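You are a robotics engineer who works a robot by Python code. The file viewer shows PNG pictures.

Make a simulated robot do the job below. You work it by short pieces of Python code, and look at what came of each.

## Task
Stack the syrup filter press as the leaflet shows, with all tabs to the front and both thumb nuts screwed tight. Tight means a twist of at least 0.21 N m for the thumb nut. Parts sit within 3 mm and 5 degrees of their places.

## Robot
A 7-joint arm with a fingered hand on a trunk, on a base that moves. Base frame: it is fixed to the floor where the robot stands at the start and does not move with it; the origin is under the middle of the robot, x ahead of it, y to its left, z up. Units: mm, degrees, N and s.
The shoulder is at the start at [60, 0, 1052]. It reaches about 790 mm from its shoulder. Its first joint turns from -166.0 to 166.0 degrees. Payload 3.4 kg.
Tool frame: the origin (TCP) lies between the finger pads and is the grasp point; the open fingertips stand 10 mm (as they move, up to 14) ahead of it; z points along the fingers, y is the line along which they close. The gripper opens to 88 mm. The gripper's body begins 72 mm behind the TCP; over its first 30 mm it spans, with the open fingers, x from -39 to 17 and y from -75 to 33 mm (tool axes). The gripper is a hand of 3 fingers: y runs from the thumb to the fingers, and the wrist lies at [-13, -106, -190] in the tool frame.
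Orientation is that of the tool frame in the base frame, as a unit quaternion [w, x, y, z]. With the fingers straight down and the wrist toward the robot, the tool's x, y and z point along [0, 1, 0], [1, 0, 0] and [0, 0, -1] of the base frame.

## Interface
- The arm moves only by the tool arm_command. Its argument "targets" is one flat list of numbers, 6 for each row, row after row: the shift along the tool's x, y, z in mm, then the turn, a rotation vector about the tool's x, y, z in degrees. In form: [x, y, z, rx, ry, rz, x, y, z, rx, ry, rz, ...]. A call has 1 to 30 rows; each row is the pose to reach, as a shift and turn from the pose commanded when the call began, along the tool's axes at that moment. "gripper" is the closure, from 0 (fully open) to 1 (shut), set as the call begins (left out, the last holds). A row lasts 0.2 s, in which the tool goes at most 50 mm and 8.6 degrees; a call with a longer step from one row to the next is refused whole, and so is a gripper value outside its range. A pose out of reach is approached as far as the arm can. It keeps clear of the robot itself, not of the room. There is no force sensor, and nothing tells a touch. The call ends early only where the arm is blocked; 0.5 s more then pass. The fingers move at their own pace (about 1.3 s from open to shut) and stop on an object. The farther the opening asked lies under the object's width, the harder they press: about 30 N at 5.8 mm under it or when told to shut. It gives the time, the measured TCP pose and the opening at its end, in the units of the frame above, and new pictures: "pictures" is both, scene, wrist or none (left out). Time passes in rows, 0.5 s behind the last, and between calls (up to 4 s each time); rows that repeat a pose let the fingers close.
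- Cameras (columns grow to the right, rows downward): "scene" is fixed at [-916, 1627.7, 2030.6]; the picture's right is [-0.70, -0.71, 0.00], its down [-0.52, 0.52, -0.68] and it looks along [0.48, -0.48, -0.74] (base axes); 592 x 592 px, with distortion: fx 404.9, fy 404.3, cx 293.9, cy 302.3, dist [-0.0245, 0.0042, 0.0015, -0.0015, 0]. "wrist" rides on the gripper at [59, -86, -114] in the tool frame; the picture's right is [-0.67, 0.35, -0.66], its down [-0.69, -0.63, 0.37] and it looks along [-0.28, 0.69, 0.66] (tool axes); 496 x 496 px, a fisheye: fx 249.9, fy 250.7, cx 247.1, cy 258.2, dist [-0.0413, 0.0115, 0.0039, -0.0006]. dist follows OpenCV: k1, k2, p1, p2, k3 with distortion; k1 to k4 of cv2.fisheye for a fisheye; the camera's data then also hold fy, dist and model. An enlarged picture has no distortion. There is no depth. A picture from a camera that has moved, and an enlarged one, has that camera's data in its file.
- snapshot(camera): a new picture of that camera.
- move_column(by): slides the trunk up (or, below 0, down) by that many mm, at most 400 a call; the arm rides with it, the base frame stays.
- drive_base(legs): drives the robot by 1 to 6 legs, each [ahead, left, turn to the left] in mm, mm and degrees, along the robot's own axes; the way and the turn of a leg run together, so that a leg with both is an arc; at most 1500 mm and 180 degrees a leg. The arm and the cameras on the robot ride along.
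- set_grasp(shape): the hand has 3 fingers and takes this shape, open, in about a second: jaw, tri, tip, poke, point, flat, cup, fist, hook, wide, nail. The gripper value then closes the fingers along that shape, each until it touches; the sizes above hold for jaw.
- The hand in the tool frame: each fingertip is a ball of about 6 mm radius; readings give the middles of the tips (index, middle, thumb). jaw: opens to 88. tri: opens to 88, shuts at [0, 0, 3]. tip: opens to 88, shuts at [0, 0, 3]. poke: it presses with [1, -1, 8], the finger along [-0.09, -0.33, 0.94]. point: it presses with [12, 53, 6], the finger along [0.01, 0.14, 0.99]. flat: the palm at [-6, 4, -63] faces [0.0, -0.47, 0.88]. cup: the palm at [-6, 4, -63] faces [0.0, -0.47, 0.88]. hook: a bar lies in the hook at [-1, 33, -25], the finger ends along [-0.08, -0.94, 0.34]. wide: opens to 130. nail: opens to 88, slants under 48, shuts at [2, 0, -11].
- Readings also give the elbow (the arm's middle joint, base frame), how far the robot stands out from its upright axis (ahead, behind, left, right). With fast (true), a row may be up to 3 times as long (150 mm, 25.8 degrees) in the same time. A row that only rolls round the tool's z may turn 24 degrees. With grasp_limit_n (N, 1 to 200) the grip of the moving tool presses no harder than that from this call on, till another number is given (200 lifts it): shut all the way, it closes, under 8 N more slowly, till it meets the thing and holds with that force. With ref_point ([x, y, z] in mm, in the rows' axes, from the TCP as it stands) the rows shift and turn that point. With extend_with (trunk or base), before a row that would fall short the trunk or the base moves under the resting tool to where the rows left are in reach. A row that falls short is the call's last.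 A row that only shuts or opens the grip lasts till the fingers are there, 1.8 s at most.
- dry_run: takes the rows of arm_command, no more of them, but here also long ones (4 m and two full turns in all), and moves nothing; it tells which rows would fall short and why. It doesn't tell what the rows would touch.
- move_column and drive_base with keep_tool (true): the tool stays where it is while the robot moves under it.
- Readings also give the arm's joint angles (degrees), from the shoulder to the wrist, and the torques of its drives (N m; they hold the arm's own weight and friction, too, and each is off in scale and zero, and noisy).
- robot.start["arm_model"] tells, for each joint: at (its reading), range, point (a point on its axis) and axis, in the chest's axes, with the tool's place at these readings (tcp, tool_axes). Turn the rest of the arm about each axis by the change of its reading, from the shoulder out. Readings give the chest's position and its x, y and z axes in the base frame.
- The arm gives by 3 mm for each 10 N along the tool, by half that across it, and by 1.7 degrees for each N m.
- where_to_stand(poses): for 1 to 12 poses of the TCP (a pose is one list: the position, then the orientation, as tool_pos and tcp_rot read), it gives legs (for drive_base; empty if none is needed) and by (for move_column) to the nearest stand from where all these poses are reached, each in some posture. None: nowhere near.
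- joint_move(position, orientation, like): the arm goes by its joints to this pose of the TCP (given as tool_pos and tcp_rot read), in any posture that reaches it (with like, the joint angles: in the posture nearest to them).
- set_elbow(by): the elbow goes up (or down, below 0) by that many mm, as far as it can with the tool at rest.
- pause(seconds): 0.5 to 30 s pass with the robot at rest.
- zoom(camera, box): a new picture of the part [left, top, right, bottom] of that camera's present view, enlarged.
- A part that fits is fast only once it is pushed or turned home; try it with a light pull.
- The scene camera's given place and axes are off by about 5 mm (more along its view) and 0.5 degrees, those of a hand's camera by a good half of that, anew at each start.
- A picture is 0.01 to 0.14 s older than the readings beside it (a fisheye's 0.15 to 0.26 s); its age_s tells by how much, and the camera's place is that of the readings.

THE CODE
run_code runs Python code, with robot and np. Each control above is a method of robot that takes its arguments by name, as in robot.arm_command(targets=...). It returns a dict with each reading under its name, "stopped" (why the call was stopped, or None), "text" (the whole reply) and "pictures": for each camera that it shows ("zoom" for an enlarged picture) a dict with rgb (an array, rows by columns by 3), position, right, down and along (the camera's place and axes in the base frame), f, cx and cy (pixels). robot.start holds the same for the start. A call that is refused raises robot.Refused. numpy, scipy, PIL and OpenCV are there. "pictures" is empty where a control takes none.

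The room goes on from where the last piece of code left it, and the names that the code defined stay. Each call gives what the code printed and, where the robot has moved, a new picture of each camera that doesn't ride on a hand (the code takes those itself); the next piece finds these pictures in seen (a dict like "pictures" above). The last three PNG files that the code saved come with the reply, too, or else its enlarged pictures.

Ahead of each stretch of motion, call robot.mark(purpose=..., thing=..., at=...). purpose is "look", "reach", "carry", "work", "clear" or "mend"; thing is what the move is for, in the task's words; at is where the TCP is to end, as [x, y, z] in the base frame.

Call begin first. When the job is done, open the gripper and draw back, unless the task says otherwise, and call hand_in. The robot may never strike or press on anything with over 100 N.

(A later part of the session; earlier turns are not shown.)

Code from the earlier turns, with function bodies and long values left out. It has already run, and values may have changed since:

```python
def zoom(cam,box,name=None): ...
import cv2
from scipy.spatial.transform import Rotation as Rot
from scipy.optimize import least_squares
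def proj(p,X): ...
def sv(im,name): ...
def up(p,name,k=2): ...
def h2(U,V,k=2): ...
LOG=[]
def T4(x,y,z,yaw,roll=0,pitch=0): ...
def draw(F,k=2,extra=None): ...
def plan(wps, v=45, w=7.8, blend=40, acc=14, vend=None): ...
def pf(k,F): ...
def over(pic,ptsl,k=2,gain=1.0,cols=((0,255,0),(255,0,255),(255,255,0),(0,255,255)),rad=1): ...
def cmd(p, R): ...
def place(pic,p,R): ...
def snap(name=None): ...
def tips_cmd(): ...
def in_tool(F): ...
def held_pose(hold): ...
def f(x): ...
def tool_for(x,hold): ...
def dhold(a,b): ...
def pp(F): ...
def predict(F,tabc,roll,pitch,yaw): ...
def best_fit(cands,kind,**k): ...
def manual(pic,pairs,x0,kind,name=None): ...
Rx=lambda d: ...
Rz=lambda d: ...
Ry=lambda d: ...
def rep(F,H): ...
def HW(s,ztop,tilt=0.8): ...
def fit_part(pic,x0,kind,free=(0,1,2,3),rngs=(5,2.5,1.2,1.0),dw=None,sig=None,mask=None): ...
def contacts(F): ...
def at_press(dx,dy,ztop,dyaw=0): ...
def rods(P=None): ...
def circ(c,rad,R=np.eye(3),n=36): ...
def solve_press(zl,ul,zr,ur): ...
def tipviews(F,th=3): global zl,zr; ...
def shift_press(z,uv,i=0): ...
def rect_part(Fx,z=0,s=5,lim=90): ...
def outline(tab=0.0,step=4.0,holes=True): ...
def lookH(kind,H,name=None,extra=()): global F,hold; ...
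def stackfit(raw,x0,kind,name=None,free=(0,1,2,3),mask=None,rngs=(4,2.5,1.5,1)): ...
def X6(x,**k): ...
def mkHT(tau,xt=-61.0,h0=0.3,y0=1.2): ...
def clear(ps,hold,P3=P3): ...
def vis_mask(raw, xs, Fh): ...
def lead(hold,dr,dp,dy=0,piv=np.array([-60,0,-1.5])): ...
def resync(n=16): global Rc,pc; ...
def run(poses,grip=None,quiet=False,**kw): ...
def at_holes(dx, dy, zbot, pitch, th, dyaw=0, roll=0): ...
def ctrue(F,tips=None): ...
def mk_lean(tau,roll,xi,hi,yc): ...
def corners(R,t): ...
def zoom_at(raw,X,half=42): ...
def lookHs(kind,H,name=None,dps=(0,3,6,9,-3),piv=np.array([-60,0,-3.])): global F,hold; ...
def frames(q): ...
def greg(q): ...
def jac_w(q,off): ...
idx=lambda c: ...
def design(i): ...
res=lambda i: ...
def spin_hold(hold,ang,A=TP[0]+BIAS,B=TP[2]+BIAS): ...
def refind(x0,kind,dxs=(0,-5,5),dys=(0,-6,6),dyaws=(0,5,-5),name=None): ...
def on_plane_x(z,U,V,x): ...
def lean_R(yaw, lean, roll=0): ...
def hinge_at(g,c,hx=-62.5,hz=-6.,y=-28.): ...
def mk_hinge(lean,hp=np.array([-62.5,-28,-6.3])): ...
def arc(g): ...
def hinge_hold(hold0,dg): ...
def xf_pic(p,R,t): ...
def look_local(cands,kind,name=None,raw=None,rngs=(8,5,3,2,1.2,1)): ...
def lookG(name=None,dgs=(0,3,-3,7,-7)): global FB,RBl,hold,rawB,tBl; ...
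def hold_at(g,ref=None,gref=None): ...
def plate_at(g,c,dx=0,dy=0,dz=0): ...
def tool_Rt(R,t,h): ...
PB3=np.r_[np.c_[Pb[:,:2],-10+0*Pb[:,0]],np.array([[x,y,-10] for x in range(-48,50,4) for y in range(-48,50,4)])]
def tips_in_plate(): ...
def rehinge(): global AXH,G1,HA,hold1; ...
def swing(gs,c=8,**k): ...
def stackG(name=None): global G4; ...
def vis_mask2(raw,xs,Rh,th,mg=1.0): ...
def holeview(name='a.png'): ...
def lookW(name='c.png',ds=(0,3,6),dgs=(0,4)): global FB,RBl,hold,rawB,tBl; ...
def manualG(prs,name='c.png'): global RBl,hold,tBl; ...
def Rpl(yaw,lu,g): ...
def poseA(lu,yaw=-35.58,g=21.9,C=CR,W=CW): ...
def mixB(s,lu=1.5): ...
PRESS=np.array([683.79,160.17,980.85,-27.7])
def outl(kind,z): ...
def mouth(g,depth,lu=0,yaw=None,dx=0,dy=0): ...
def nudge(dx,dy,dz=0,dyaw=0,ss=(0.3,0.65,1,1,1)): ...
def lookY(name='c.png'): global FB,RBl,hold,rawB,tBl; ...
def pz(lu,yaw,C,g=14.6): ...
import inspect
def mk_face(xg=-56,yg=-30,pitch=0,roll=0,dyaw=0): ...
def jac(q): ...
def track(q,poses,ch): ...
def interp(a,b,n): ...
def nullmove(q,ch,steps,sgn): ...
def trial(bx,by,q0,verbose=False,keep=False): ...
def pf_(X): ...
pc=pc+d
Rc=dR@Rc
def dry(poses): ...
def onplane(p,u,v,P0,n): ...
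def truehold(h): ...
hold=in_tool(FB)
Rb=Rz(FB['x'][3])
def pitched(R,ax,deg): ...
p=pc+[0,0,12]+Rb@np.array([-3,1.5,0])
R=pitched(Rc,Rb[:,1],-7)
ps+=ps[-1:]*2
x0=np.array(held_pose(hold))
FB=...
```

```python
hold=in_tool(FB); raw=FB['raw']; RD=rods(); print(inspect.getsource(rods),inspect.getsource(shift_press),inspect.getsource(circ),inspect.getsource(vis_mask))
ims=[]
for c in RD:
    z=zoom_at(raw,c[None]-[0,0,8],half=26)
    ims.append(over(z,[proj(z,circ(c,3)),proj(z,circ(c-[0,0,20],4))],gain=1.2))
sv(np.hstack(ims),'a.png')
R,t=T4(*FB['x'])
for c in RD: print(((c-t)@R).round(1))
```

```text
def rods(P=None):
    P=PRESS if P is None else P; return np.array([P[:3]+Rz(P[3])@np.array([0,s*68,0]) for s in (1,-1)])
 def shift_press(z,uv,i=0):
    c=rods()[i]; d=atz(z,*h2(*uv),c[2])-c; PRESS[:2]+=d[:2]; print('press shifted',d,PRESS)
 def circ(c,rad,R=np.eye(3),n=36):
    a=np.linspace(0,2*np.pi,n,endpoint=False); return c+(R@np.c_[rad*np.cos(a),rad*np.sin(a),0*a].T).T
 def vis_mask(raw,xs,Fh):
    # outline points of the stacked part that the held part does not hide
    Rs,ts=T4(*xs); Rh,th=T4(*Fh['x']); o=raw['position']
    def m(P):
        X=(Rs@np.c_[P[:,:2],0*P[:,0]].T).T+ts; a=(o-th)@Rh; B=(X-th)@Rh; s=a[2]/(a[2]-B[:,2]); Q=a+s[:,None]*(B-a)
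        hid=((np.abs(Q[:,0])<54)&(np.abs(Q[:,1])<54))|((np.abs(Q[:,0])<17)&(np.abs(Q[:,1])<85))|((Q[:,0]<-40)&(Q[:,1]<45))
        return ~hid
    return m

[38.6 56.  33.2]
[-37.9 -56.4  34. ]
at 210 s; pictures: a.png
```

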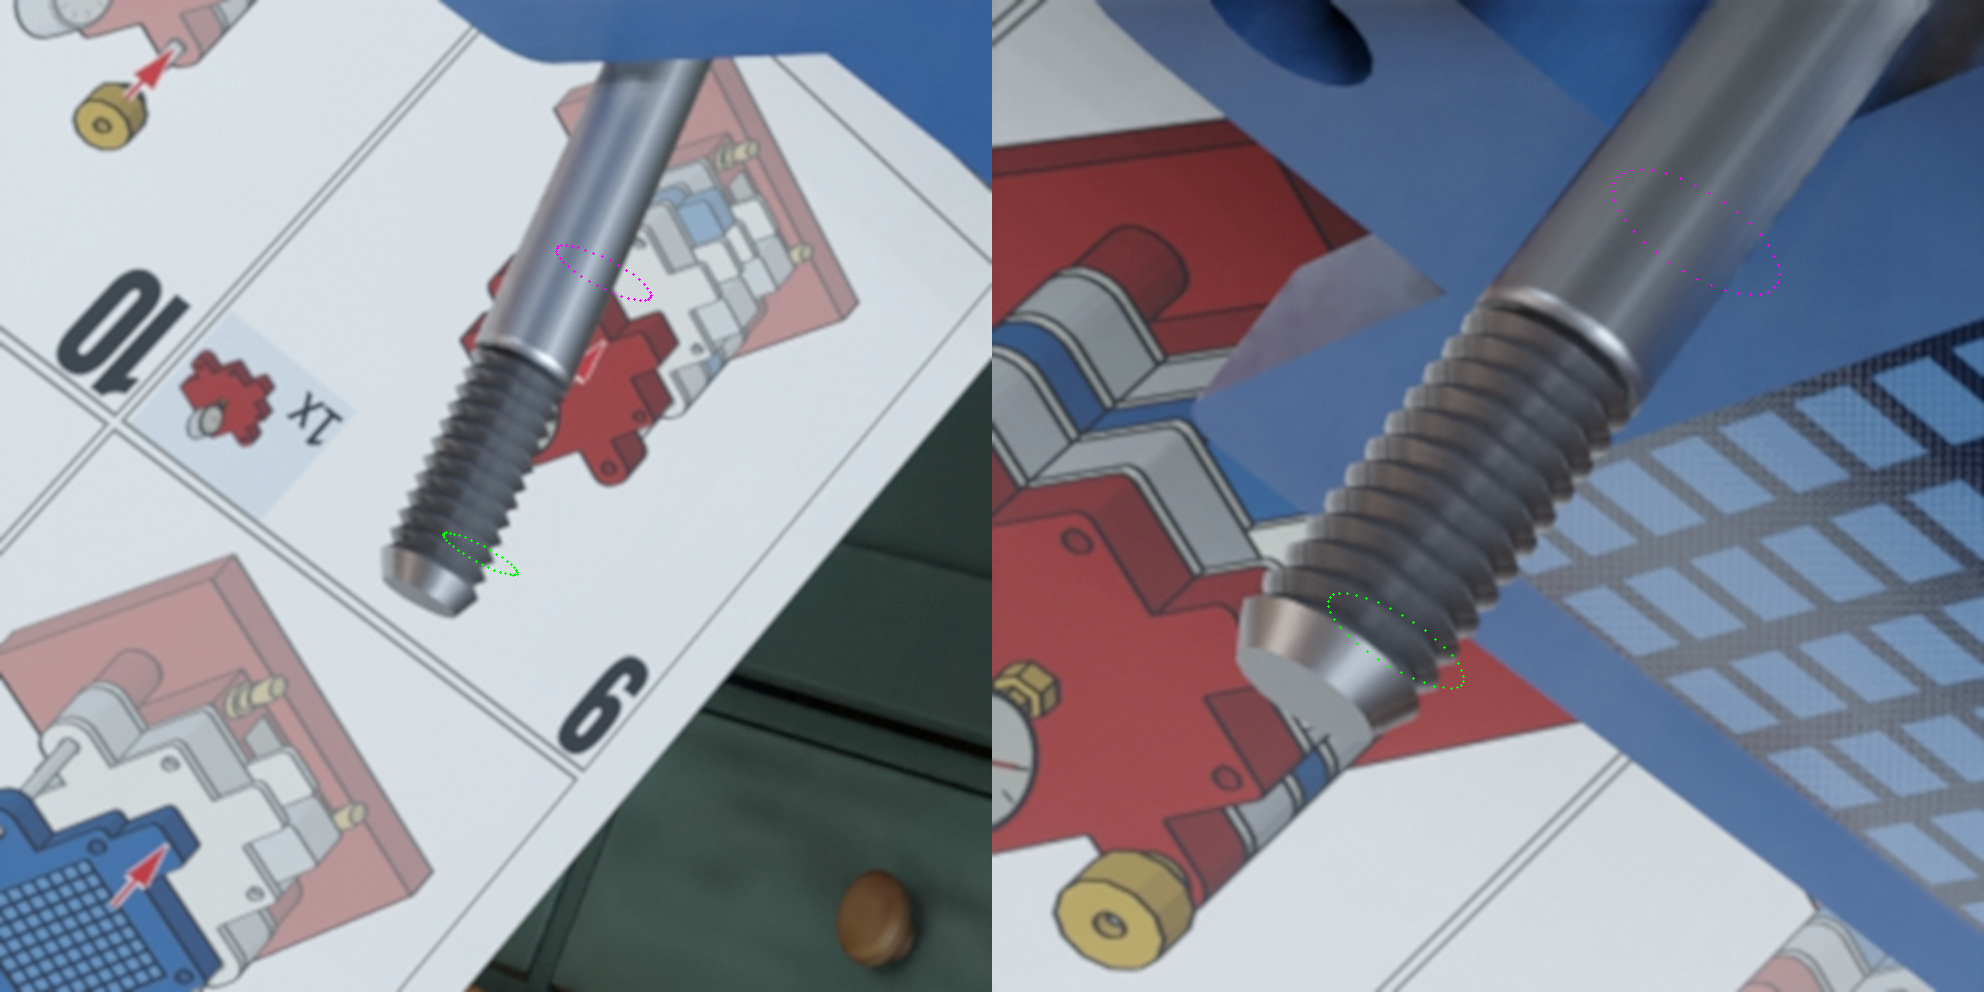

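```python
def tip_zooms(raw,half=26,dz=8):
    global ZT
    ZT=[zoom_at(raw,c[None]-[0,0,dz],half=half) for c in rods()]
    return ZT
def tip_show(name='a.png',extra=None):
    ims=[]
    for i,(z,c) in enumerate(zip(ZT,rods())):
        L=[proj(z,circ(c,3)),proj(z,circ(c-[0,0,20],4))]
        if extra is not None: L+= [proj(z,e) for e in extra[i]]
        ims.append(over(z,L,gain=1.2))
    sv(np.hstack(ims),name)
def solve_tips(ul,ur,yaw=False):
    U=np.array([h2(*ul),h2(ur[0]-992,ur[1])])
    def f(v):
        P=PRESS.copy(); P[:len(v)]=v; RD=rods(P); return np.concatenate([proj(ZT[i],RD[i:i+1])[0]-U[i] for i in (0,1)])
    s=least_squares(f,PRESS[:4 if yaw else 3]); print('press',s.x.round(2),'res',s.fun.round(2)); return s.x
tip_zooms(raw)
v=solve_tips((422,594),(1303,705)); solve_tips((422,594),(1303,705),True)
PRESS_OLD=PRESS.copy(); PRESS[:3]=v; tip_show()
R,t=T4(*FB['x'])
for c in rods(): print(((c-[0,0,35]-t)@R).round(1))
```

```text
press [685.72 159.53 983.  ] res [ 3.38 -2.59 -1.79  1.37]
press [682.75 157.66 983.96 -28.43] res [ 0.  0. -0.  0.]
[40.6 56.2  1.1]
[-35.9 -56.3   1.9]
at 210 s; pictures: a.png
```

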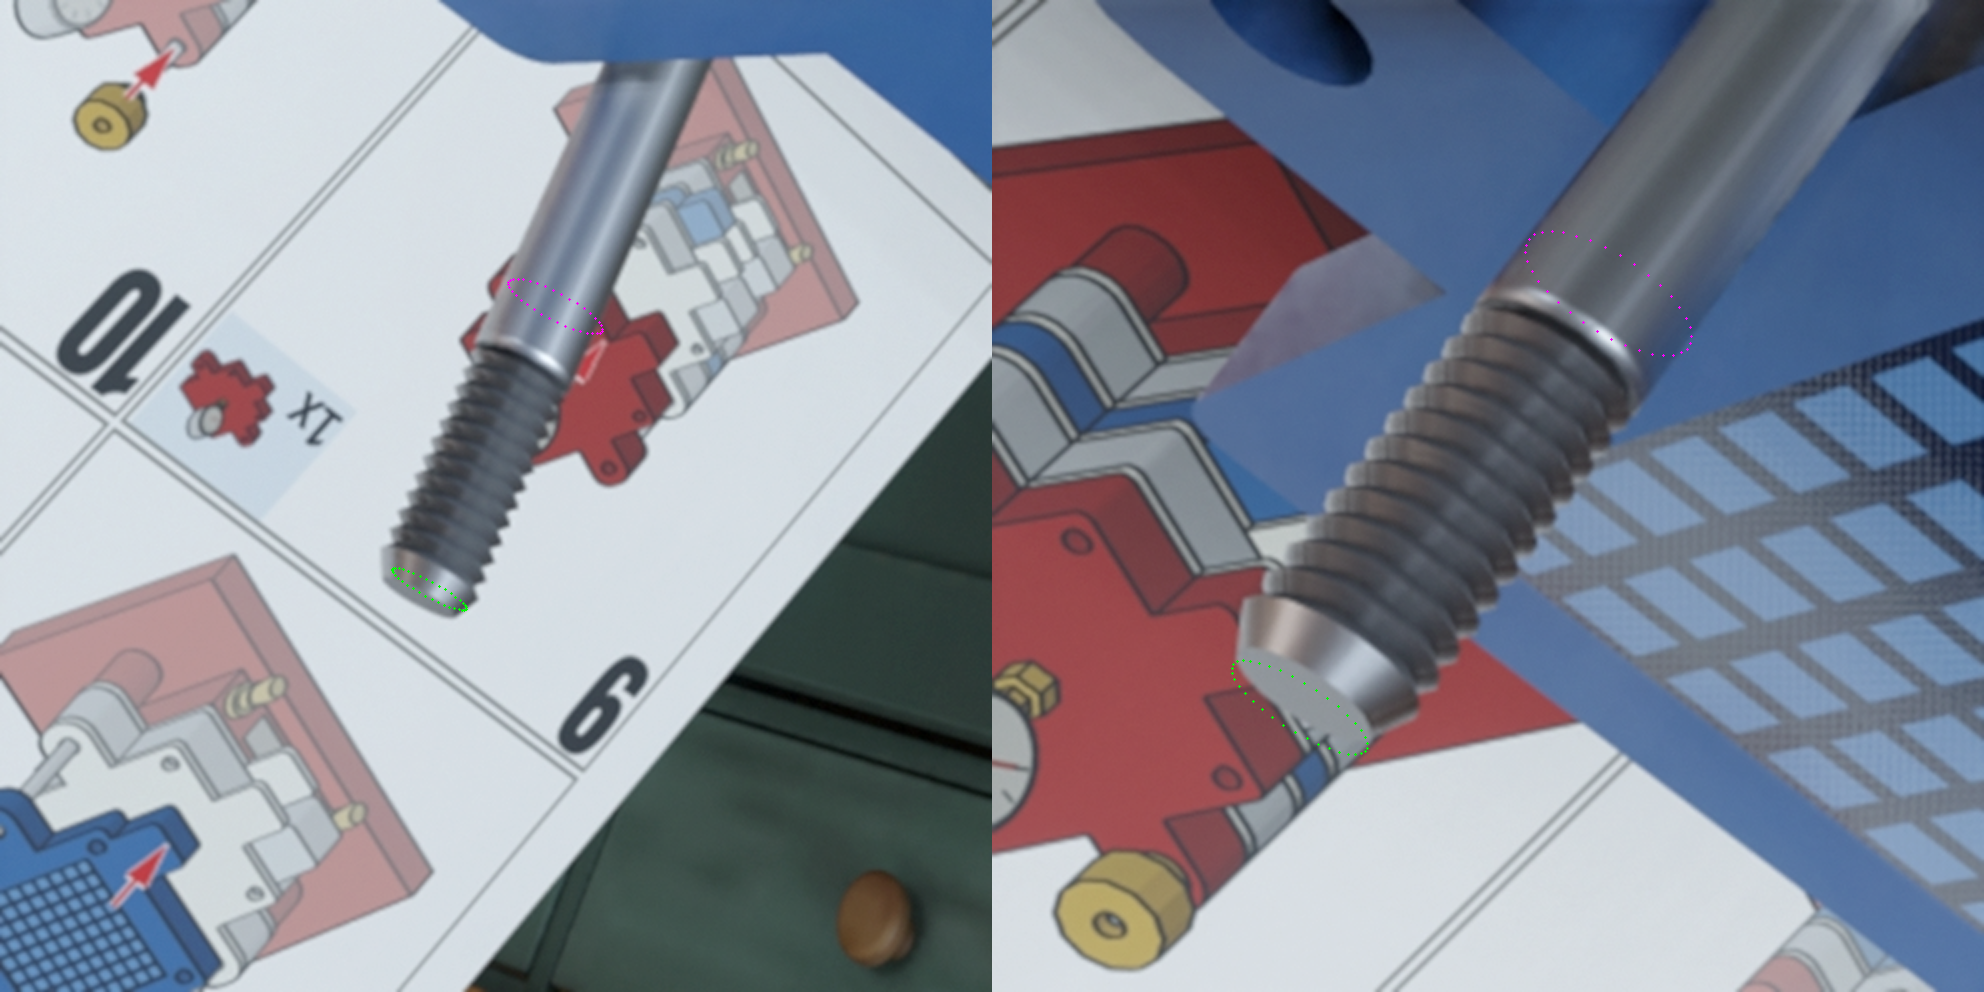

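```python
PRESS[:]=[685.0,159.0,983.3,-27.8]
x=FB['x']; c=PRESS[:2]
w1=tool_for(X6([c[0]-1,c[1]+0.3,965,-1]),hold); w2=tool_for(X6([c[0],c[1],999,-6]),hold); w3=tool_for(X6(at_press(0,0,998.5)),hold)
ps=plan([(w1[0],w1[1],12),(w2[0],w2[1],16),(w3[0],w3[1],30)],blend=[10,3],w=5); ps+=ps[-1:]*2
print(len(ps),clear(ps,hold,PB3) if 'PB3' in globals() else '', dry(ps))
for p,R in ps: 
    t=p+R@hold[0]; Rr=R@hold[1]; print(t.round(1),Rot.from_matrix(Rr).as_euler('ZYX',degrees=True).round(1),round(clear([(p,R)],hold,PB3),1))
```

```text
19 2.738229624061872 every row is in reach
[683.6 159.3 949.1] [ 5.4 -2.  -1. ] 2.7
[683.7 159.4 952.1] [ 4.2 -1.6 -0.8] 3.4
[683.8 159.4 955.1] [ 3.  -1.3 -0.6] 4.0
[683.9 159.4 958. ] [ 1.8 -0.9 -0.4] 4.8
[684.  159.4 961. ] [ 0.6 -0.5 -0.2] 5.6
[684.  159.3 964.9] [-0.7 -0.1 -0.1] 6.3
[684.3 159.2 974.4] [-2.4 -0.  -0. ] 7.3
[684.7 159.1 985.8] [-4.1 -0.  -0. ] 8.1
[685.  159.  997.3] [-5.8 -0.  -0. ] 9.4
[685.5 159.1 999. ] [-8.2 -0.  -0. ] 7.8
[686.  159.2 998.9] [-11.4  -0.   -0. ] 5.8
[686.3 159.2 998.8] [-14.5  -0.   -0. ] 5.5
[686.4 159.2 998.7] [-17.7  -0.   -0. ] 5.4
[686.2 159.2 998.7] [-20.9  -0.   -0. ] 5.4
[685.8 159.1 998.6] [-24.  -0.  -0.] 6.5
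[685.3 159.  998.5] [-26.6  -0.   -0. ] 9.0
[685.  159.  998.5] [-27.8   0.   -0. ] 10.4
[685.  159.  998.5] [-27.8   0.   -0. ] 10.4
[685.  159.  998.5] [-27.8   0.   -0. ] 10.4
at 210 s; pictures: scene
```

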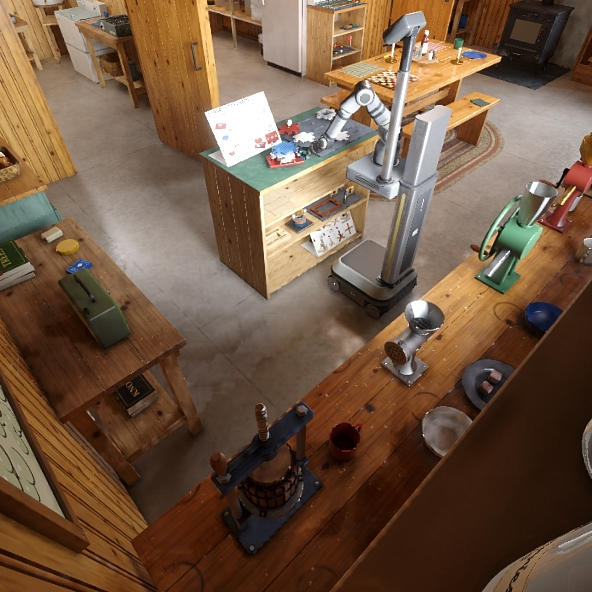

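```python
robot.mark(purpose='carry',thing='blue plate',at=[float(v) for v in ps[-1][0]])
r=run(ps)
FB=best_fit([np.array(held_pose(hold))],'blue'); pf('blue',FB); ctrue(FB); rep(FB,mk_face()); hold=in_tool(FB); raw=FB['raw']; up(raw,'w.png')
R,t=T4(*FB['x'])
ZT=[zoom_at(raw,c[None]-[0,0,dz],half=30) for c,dz in zip(rods(),(0,5))]
ex=[[circ(t+R@np.array([0,68*s,0]),4.75,R),circ(t+R@np.array([0,68*s,-10]),4.75,R)] for s in (1,-1)]
tip_show('a.png',ex)
zs=zoom('scene',[268,124,308,164],'s.png')
```

```text
t 213.7 pos [609.5, 160.0, 996.6] yaw 75.01 z-axis [0.9098, -0.4151, -0.0035] grip 0.1 stop None
   tips [[5.0, 5.1, 4.4], [-9.3, 7.2, 5.4], [0.1, -4.3, 2.5]] q [-66.2, 40.3, -11.2, 91.1, 122.5, -56.7, 119.9] tq [-0.32, -10.65, -0.99, -5.66, -0.75, -0.66, -0.04]
   meas-cmd [ 1.04 -1.57  0.9 ] [ 0.09 -0.11  0.44] rows 19
blue [684.77 158.43 997.41 -28.23   0.58   1.48] n 126 rms 0.17 bias 0.12
   true tips [[-62.0, -37.1, -10.1], [-61.8, -22.8, -12.0], [-64.4, -32.4, -0.7]]
   in tool [-29.39  -1.49  70.49] rot vs wanted (roll,pitch,yaw) [-0.43  1.18 -3.28]
at 214 s; pictures: scene, w.png, a.png, s.png
```

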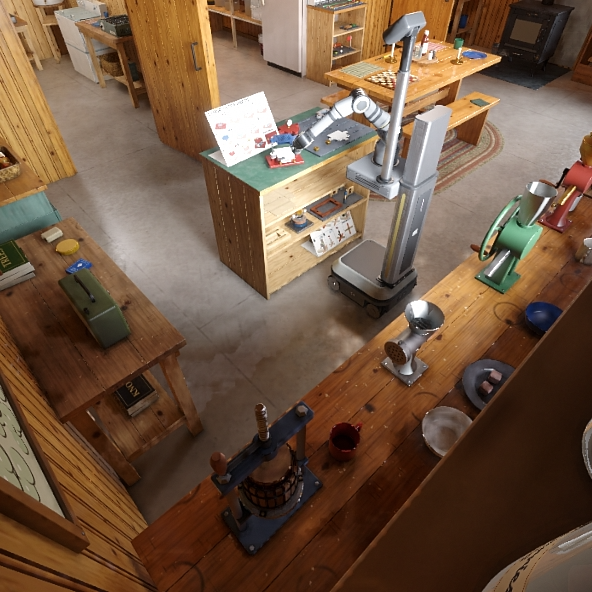

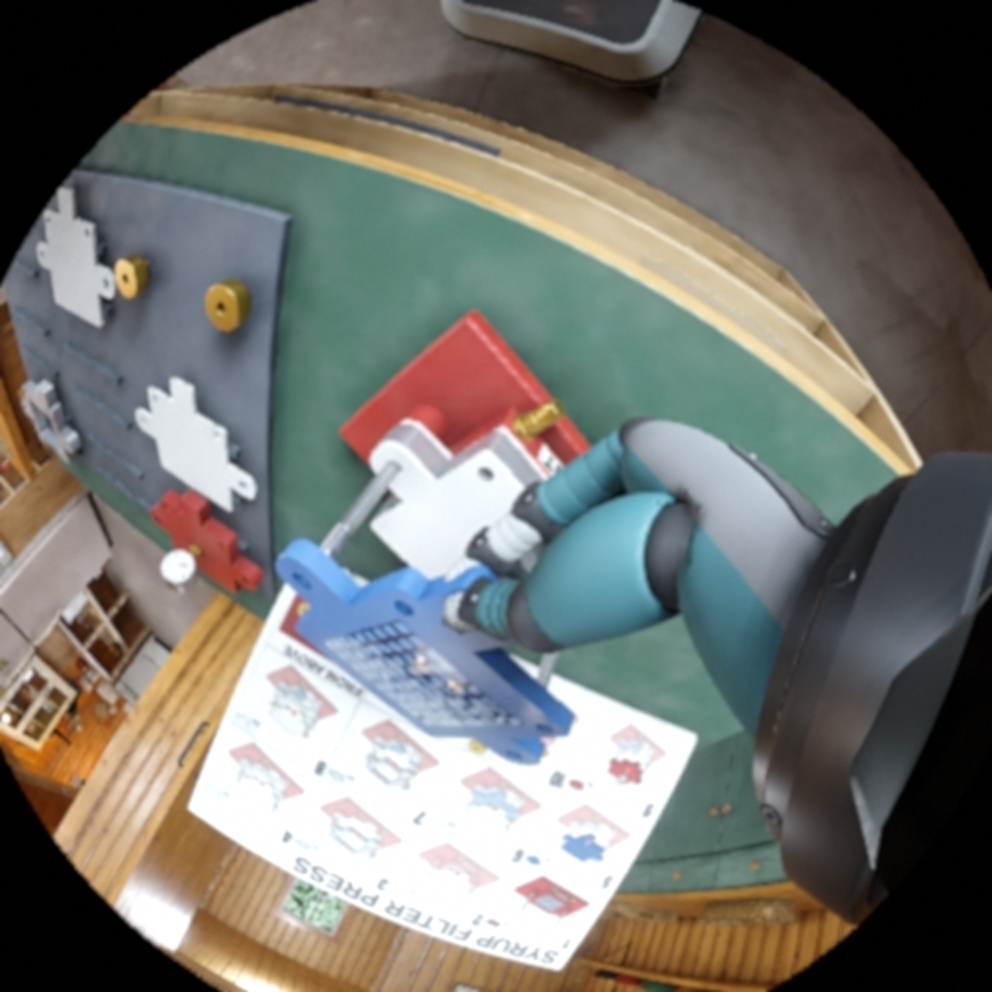

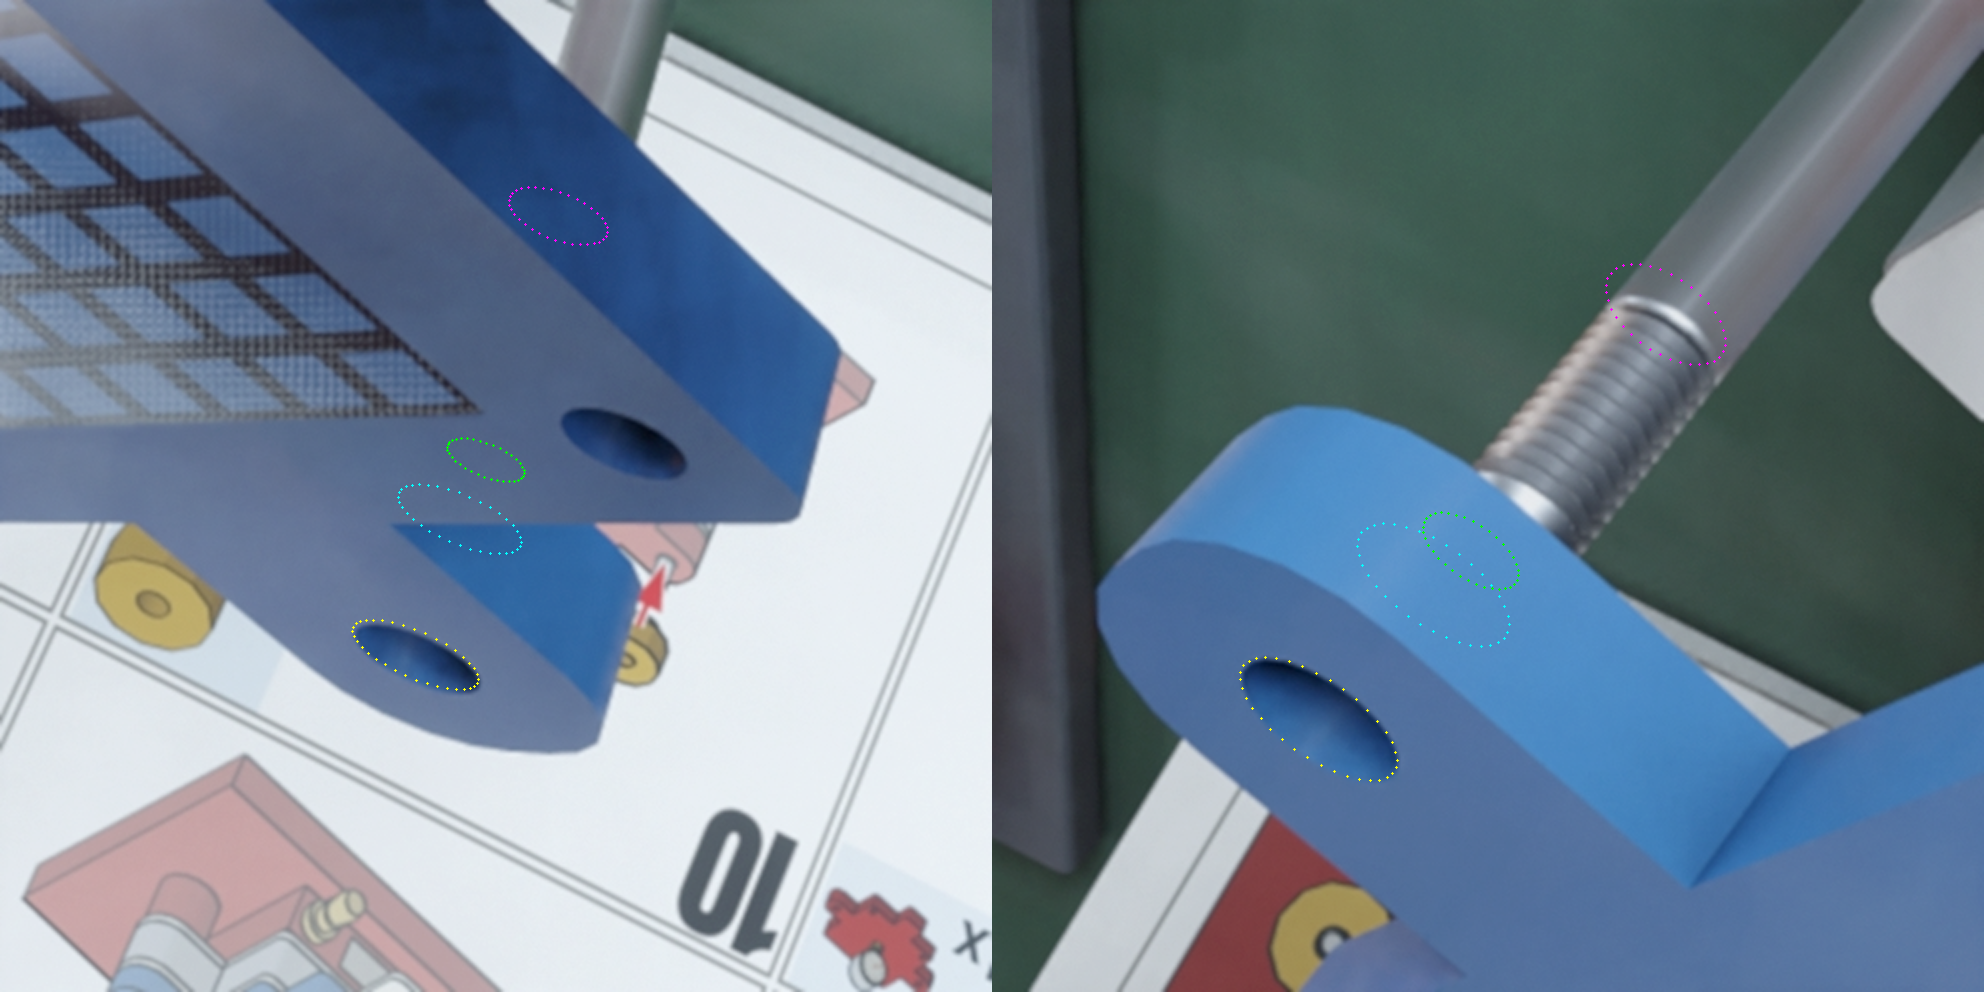

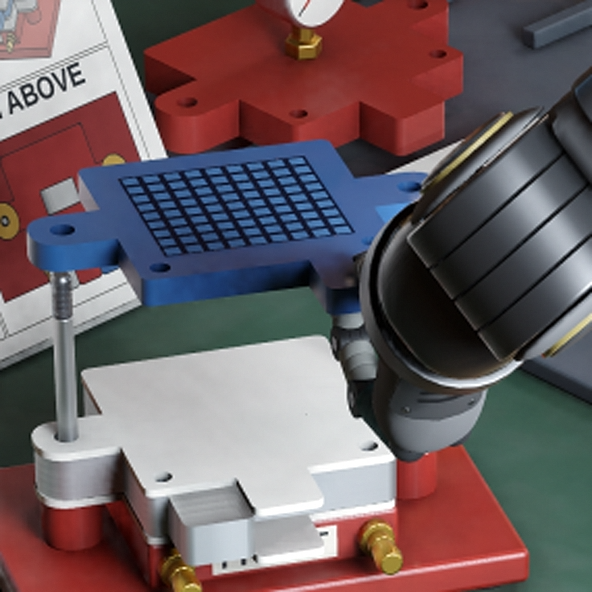

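```python
xs=X6([PRESS[0]+0.16,PRESS[1]-0.35,PRESS[2]-64.66,PRESS[3]])
mk=lambda P:(P[:,1]<-15)&((P[:,0]>-45)|(P[:,1]<-40))
G=stackfit(raw,xs,'paper',name='b.png',mask=mk)
def rod_edges(z,c,zs_,rad=4.0,rng=14):
    im=np.asarray(z['rgb']).astype(np.float32); out=[]
    for h in zs_:
        C=np.array([c[0],c[1],h]); v=C-z['position']; n=np.cross(v,[0,0,1.]); n/=np.linalg.norm(n)
        for s in (1,-1):
            u0=proj(z,(C+s*rad*n)[None])[0]; u1=proj(z,(C+s*(rad+1)*n)[None])[0]; a=proj(z,(C+s*rad*n+[0,0,1])[None])[0]-u0; a/=np.linalg.norm(a)
            nn=np.array([-a[1],a[0]]); nn*=np.sign(nn@(u1-u0)); ts=np.arange(-rng,rng+.01,0.25)
            P=u0+ts[:,None,None]*nn+np.arange(-3,4)[None,:,None]*a
            if P.min()<1 or P.max()>im.shape[0]-2: continue
            V=cv2.remap(im,P[...,0].astype(np.float32),P[...,1].astype(np.float32),cv2.INTER_LINEAR).mean(1)
            g=np.linalg.norm(V[6:]-V[:-6],axis=1); k=g.argmax()
            if g[k]>10: out.append((h,s,u0+ts[k+3]*nn,nn,g[k]))
    return out
def rod_res(z,c,E,rad):
    r=[]
    for h,s,u,nn,g in E:
        C=np.array([c[0],c[1],h]); v=C-z['position']; n=np.cross(v,[0,0,1.]); n/=np.linalg.norm(n)
        u0=proj(z,(C+s*rad*n)[None])[0]; sc=(proj(z,(C+s*(rad+1)*n)[None])[0]-u0)@nn; r.append((u-u0)@nn/sc)
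    return np.array(r)
RD=rods()
ZR=[zoom_at(raw,RD[0][None]-[0,0,40],half=24),zoom_at(raw,RD[1][None]-[0,0,38],half=30)]
ER=[rod_edges(ZR[0],RD[0],PRESS[2]-np.arange(33,46,1.5)),rod_edges(ZR[1],RD[1],PRESS[2]-np.arange(20,50,2.))]
for i in (0,1):
    r=rod_res(ZR[i],RD[i],ER[i],4.0); s=np.array([e[1] for e in ER[i]]); print(i,r[s>0].round(1),r[s<0].round(1))
    v=RD[i]-raw['position']; n=np.cross(v,[0,0,1.]); print('  n',n/np.linalg.norm(n),'shift along n',(np.median(r[s>0])-np.median(r[s<0]))/2)
sv(np.hstack([over(ZR[i],[np.array([e[2] for e in ER[i]])],rad=2) for i in (0,1)]),'a.png')
```

```text
stack paper [686.14 159.94 917.22 -28.06   0.     0.  ] n 32 rms 0.11 bias 0.25
0 [-0.4 -0.5 -0.4 -0.5 -0.4 -0.3 -0.3 -0.3 -0.3] [ 0.3  0.3  0.3  0.3 -1.7 -1.9 -1.7 -1.9 -1.9]
  n [ 0.26 -0.97  0.  ] shift along n 0.6378069216297424
1 [-1.  -1.  -1.  -1.  -1.  -1.  -1.1 -1.  -1.  -1.  -1.  -1.  -1.  -1.  -1. ] [0.9 1.  1.  1.  1.  1.  1.  1.  1.  1.  1.  1.  1.  1.  1. ]
  n [-0.31 -0.95  0.  ] shift along n -0.9981538734299682
at 214 s; pictures: b.png, a.png
```

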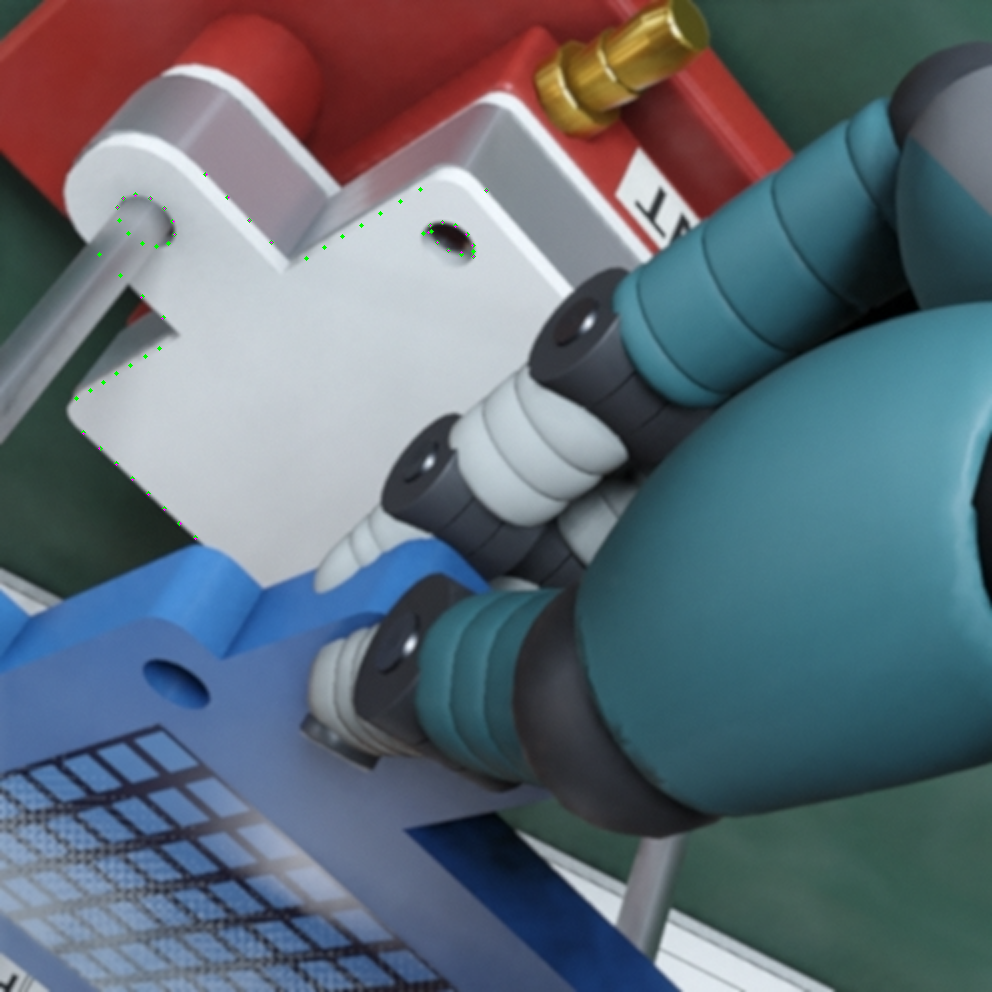

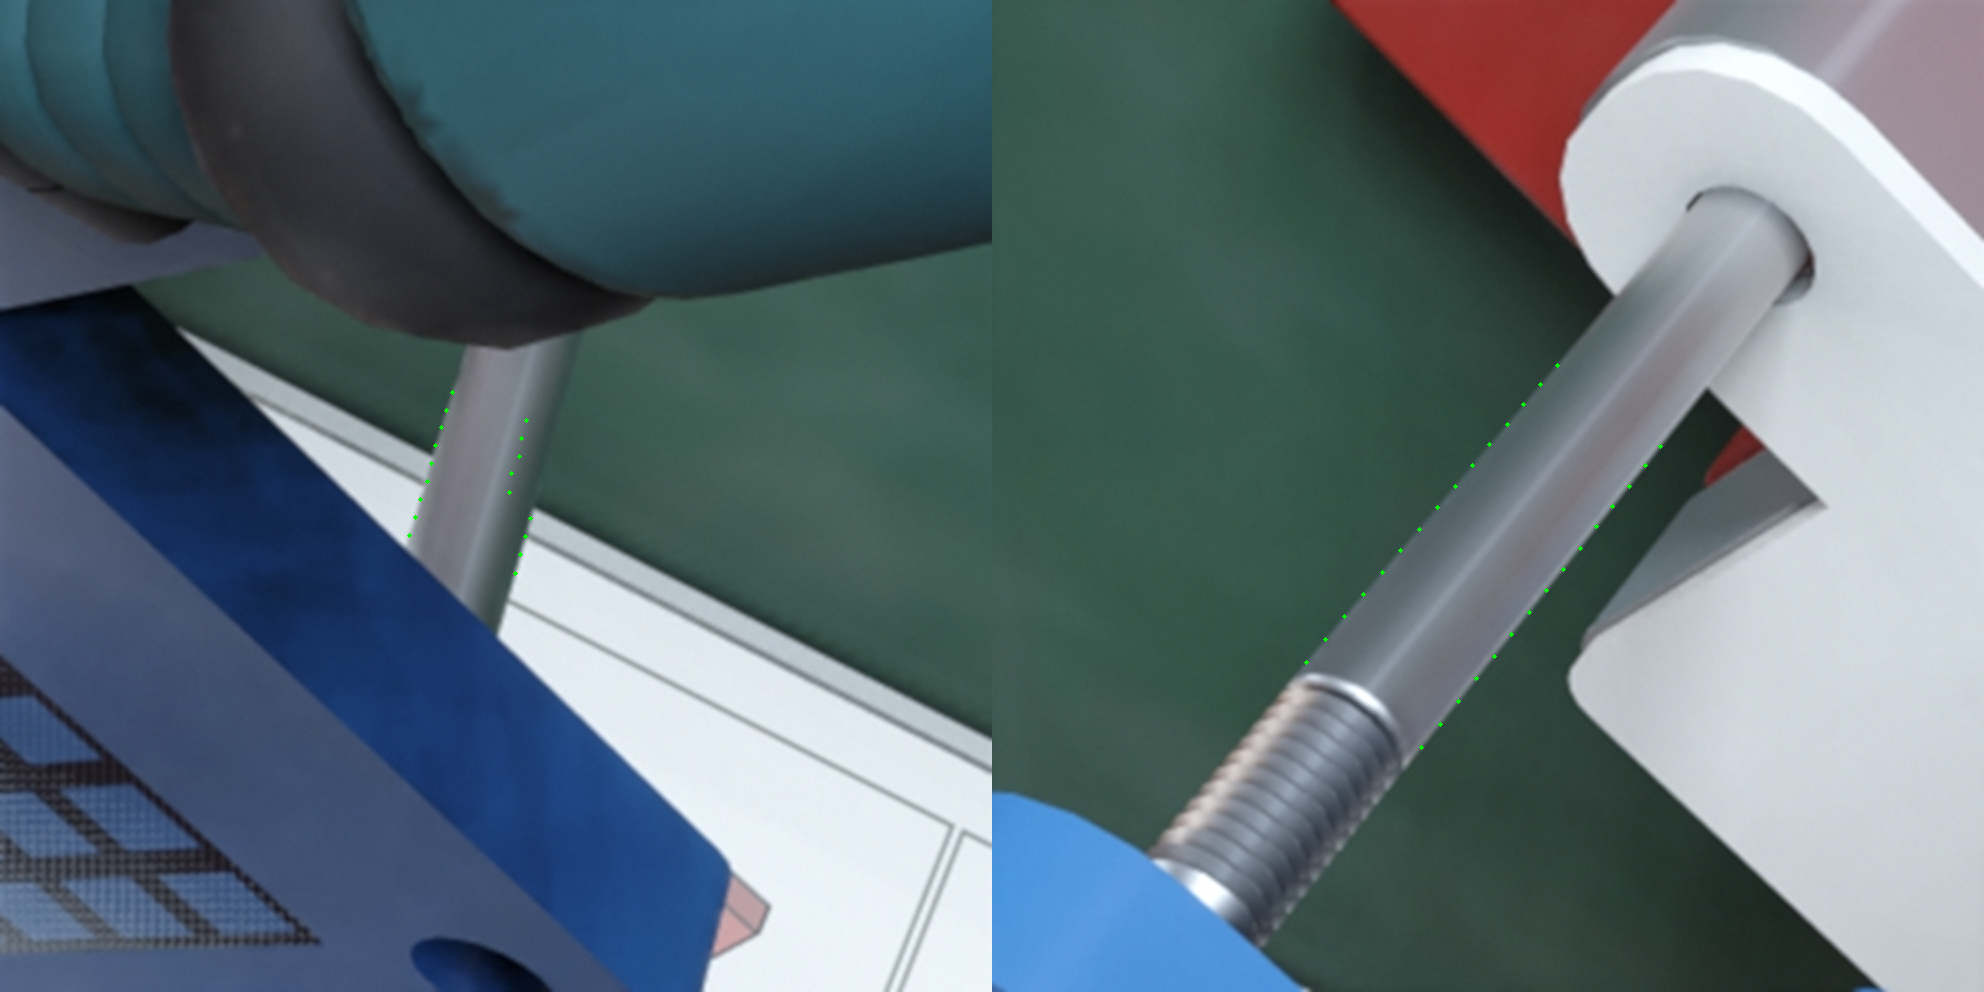

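```python
PRESS[:]=[686.1,159.8,982.0,-27.9]
def rodfix(raw,apply=True,show=None,hl=(30,46),hr=(20,50)):
    RD=rods(); A=[];b=[]
    Z=[zoom_at(raw,RD[0][None]-[0,0,np.mean(hl)],half=24),zoom_at(raw,RD[1][None]-[0,0,np.mean(hr)],half=30)]
    E=[rod_edges(Z[0],RD[0],PRESS[2]-np.arange(*hl,1.5)),rod_edges(Z[1],RD[1],PRESS[2]-np.arange(*hr,2.))]
    for i in (0,1):
        r=rod_res(Z[i],RD[i],E[i],4.0); s=np.array([e[1] for e in E[i]]); v=r*s
        cands=[(np.sum(np.abs(v[s>0]-c)<0.2)*np.sum(np.abs(v[s<0]-c)<0.2)+0.01*np.sum(np.abs(v-c)<0.2),c) for c in v]; n_,c=max(cands); c=v[np.abs(v-c)<0.25].mean()
        w=RD[i]-raw['position']; n=np.cross(w,[0,0,1.]); n/=np.linalg.norm(n); A.append(n[:2]); b.append(c); print('  rod',i,'shift',round(c,2),'support',n_)
    d=np.linalg.solve(np.array(A),b); print('  press shift',d)
    if show: sv(np.hstack([over(Z[i],[np.array([e[2] for e in E[i]])],rad=2) for i in (0,1)]),show)
    if apply: PRESS[:2]+=d
    return d
def hole_off(F,th):
    R,t=T4(*F['x'])
    for c,s in zip(rods(),(1,-1)): print('   hole-rod in press axes',(Rz(PRESS[3]).T@(t+R@np.array([0,68*s,-th])-c)).round(2))
hole_off(FB,10)
w=tool_for(at_holes(0,0,PRESS[2]+1.5,0,10),hold)
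robot.mark(purpose='carry',thing='blue plate',at=[float(v) for v in w[0]])
ps=plan([w]); ps+=ps[-1:]*2; r=run(ps)
FB=best_fit([np.array(held_pose(hold))],'blue'); pf('blue',FB); hold=in_tool(FB); raw=FB['raw']
rodfix(raw,show='a.png'); hole_off(FB,10)
G=stackfit(raw,xs,'paper',mask=mk)
```

```text
hole-rod in press axes [-0.38 -1.74  6.1 ]
   hole-rod in press axes [-1.21 -1.73  4.73]
t 214.6 pos [610.1, 163.0, 991.9] yaw -5.96 z-axis [0.9091, -0.4162, 0.0172] grip 0.1 stop None
   tips [[6.7, 5.7, 4.4], [-10.0, 6.9, 4.7], [0.1, -4.3, 2.5]] q [-66.6, 42.1, -11.4, 89.9, 121.9, -57.6, 120.4] tq [-0.26, -10.32, -0.98, -6.05, -0.72, -0.71, -0.04]
   meas-cmd [0.27 0.57 1.56] [0.03 0.22 0.02] rows 4
blue [686.17 162.34 994.29 -25.98   1.29  -0.02] n 127 rms 0.14 bias 0.12
  rod 0 shift -0.38 support 42.13
  rod 1 shift -0.04 support 225.3
  press shift [-0.59  0.24]
   hole-rod in press axes [-2.77  2.51  3.83]
   hole-rod in press axes [1.78 2.62 0.76]
stack paper [685.87 160.28 916.61 -27.52   0.     0.  ] n 33 rms 0.13 bias 0.25
at 215 s; pictures: scene, a.png
```

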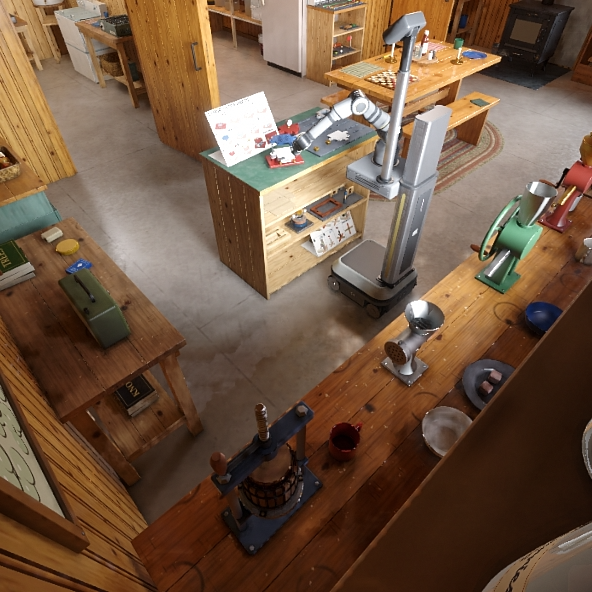

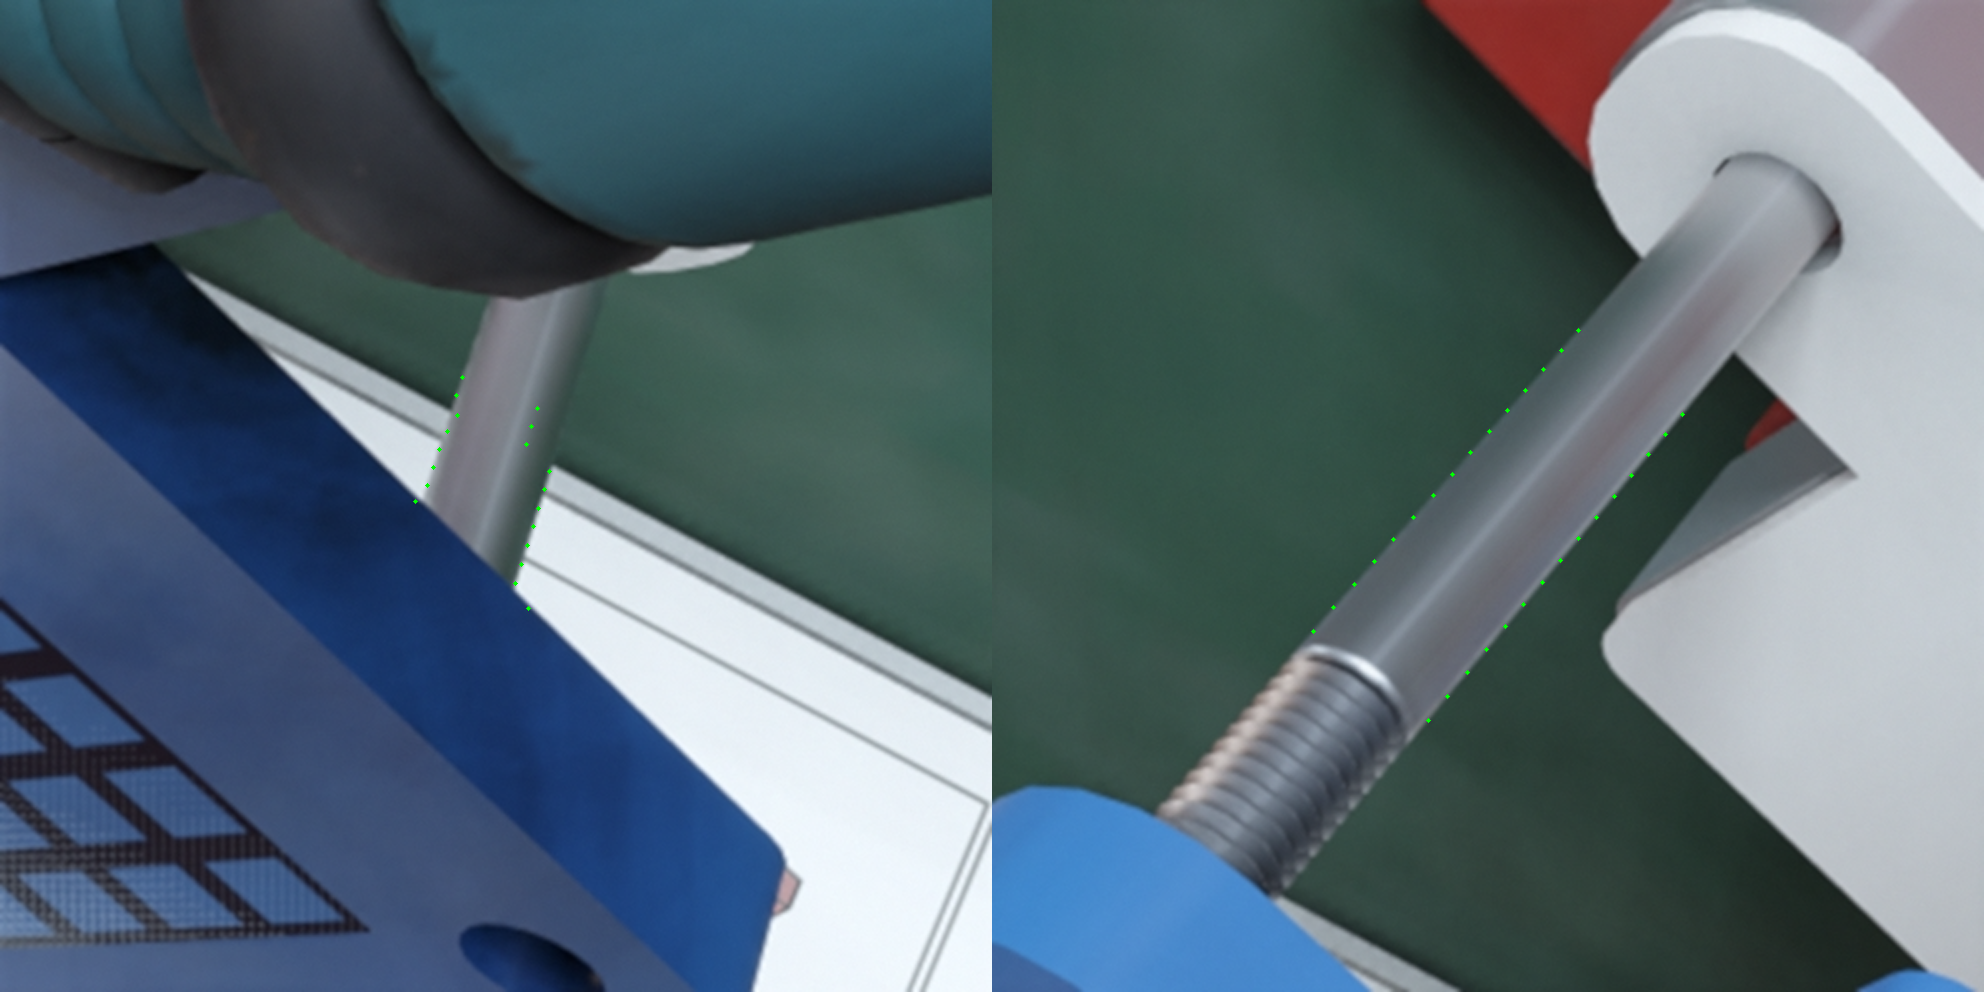

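```python
PRESS[:]=[685.65,160.2,981.4,-27.75]
def seeB():
    global FB,hold,raw
    FB=best_fit([np.array(held_pose(hold))],'blue'); pf('blue',FB); hold=in_tool(FB); raw=FB['raw']; rep(FB,mk_face()); ctrue(FB)
w=tool_for(at_holes(0,0,PRESS[2]+1.8,0,10),hold)
robot.mark(purpose='carry',thing='blue plate',at=[float(v) for v in w[0]])
ps=plan([w],w=1.0); ps+=ps[-1:]*3; r=run(ps)
seeB(); rodfix(raw); hole_off(FB,10)
G=stackfit(raw,xs,'paper',mask=mk)
```

```text
t 216.3 pos [609.9, 163.3, 990.0] yaw -60.89 z-axis [0.8982, -0.439, 0.0232] grip 0.1 stop None
   tips [[6.7, 5.7, 4.4], [-10.0, 6.9, 4.7], [0.1, -4.3, 2.5]] q [-66.3, 43.7, -11.0, 87.5, 123.2, -60.0, 119.1] tq [-0.28, -10.77, -1.0, -5.73, -0.76, -0.71, -0.04]
   meas-cmd [ 0.59  0.72 -0.03] [-0.11 -0.15  0.31] rows 8
blue [685.66 160.22 993.2  -27.72  -0.01   0.02] n 127 rms 0.15 bias 0.12
   in tool [-31.76  -2.28  69.51] rot vs wanted (roll,pitch,yaw) [ 0.87  1.17 -1.35]
   true tips [[-62.1, -39.3, -10.6], [-62.2, -22.6, -12.0], [-64.4, -32.6, -0.7]]
  rod 0 shift 1.78 support 42.13
  rod 1 shift 1.47 support 225.3
  press shift [ 0.45 -1.72]
   hole-rod in press axes [-1.24  1.34  1.78]
   hole-rod in press axes [-1.18  1.34  1.82]
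stack paper [686.58 158.66 916.79 -27.89   0.     0.  ] n 33 rms 0.11 bias 0.25
at 216 s; pictures: scene, 943_zoom.png, 944_zoom.png, 945_zoom.png
```

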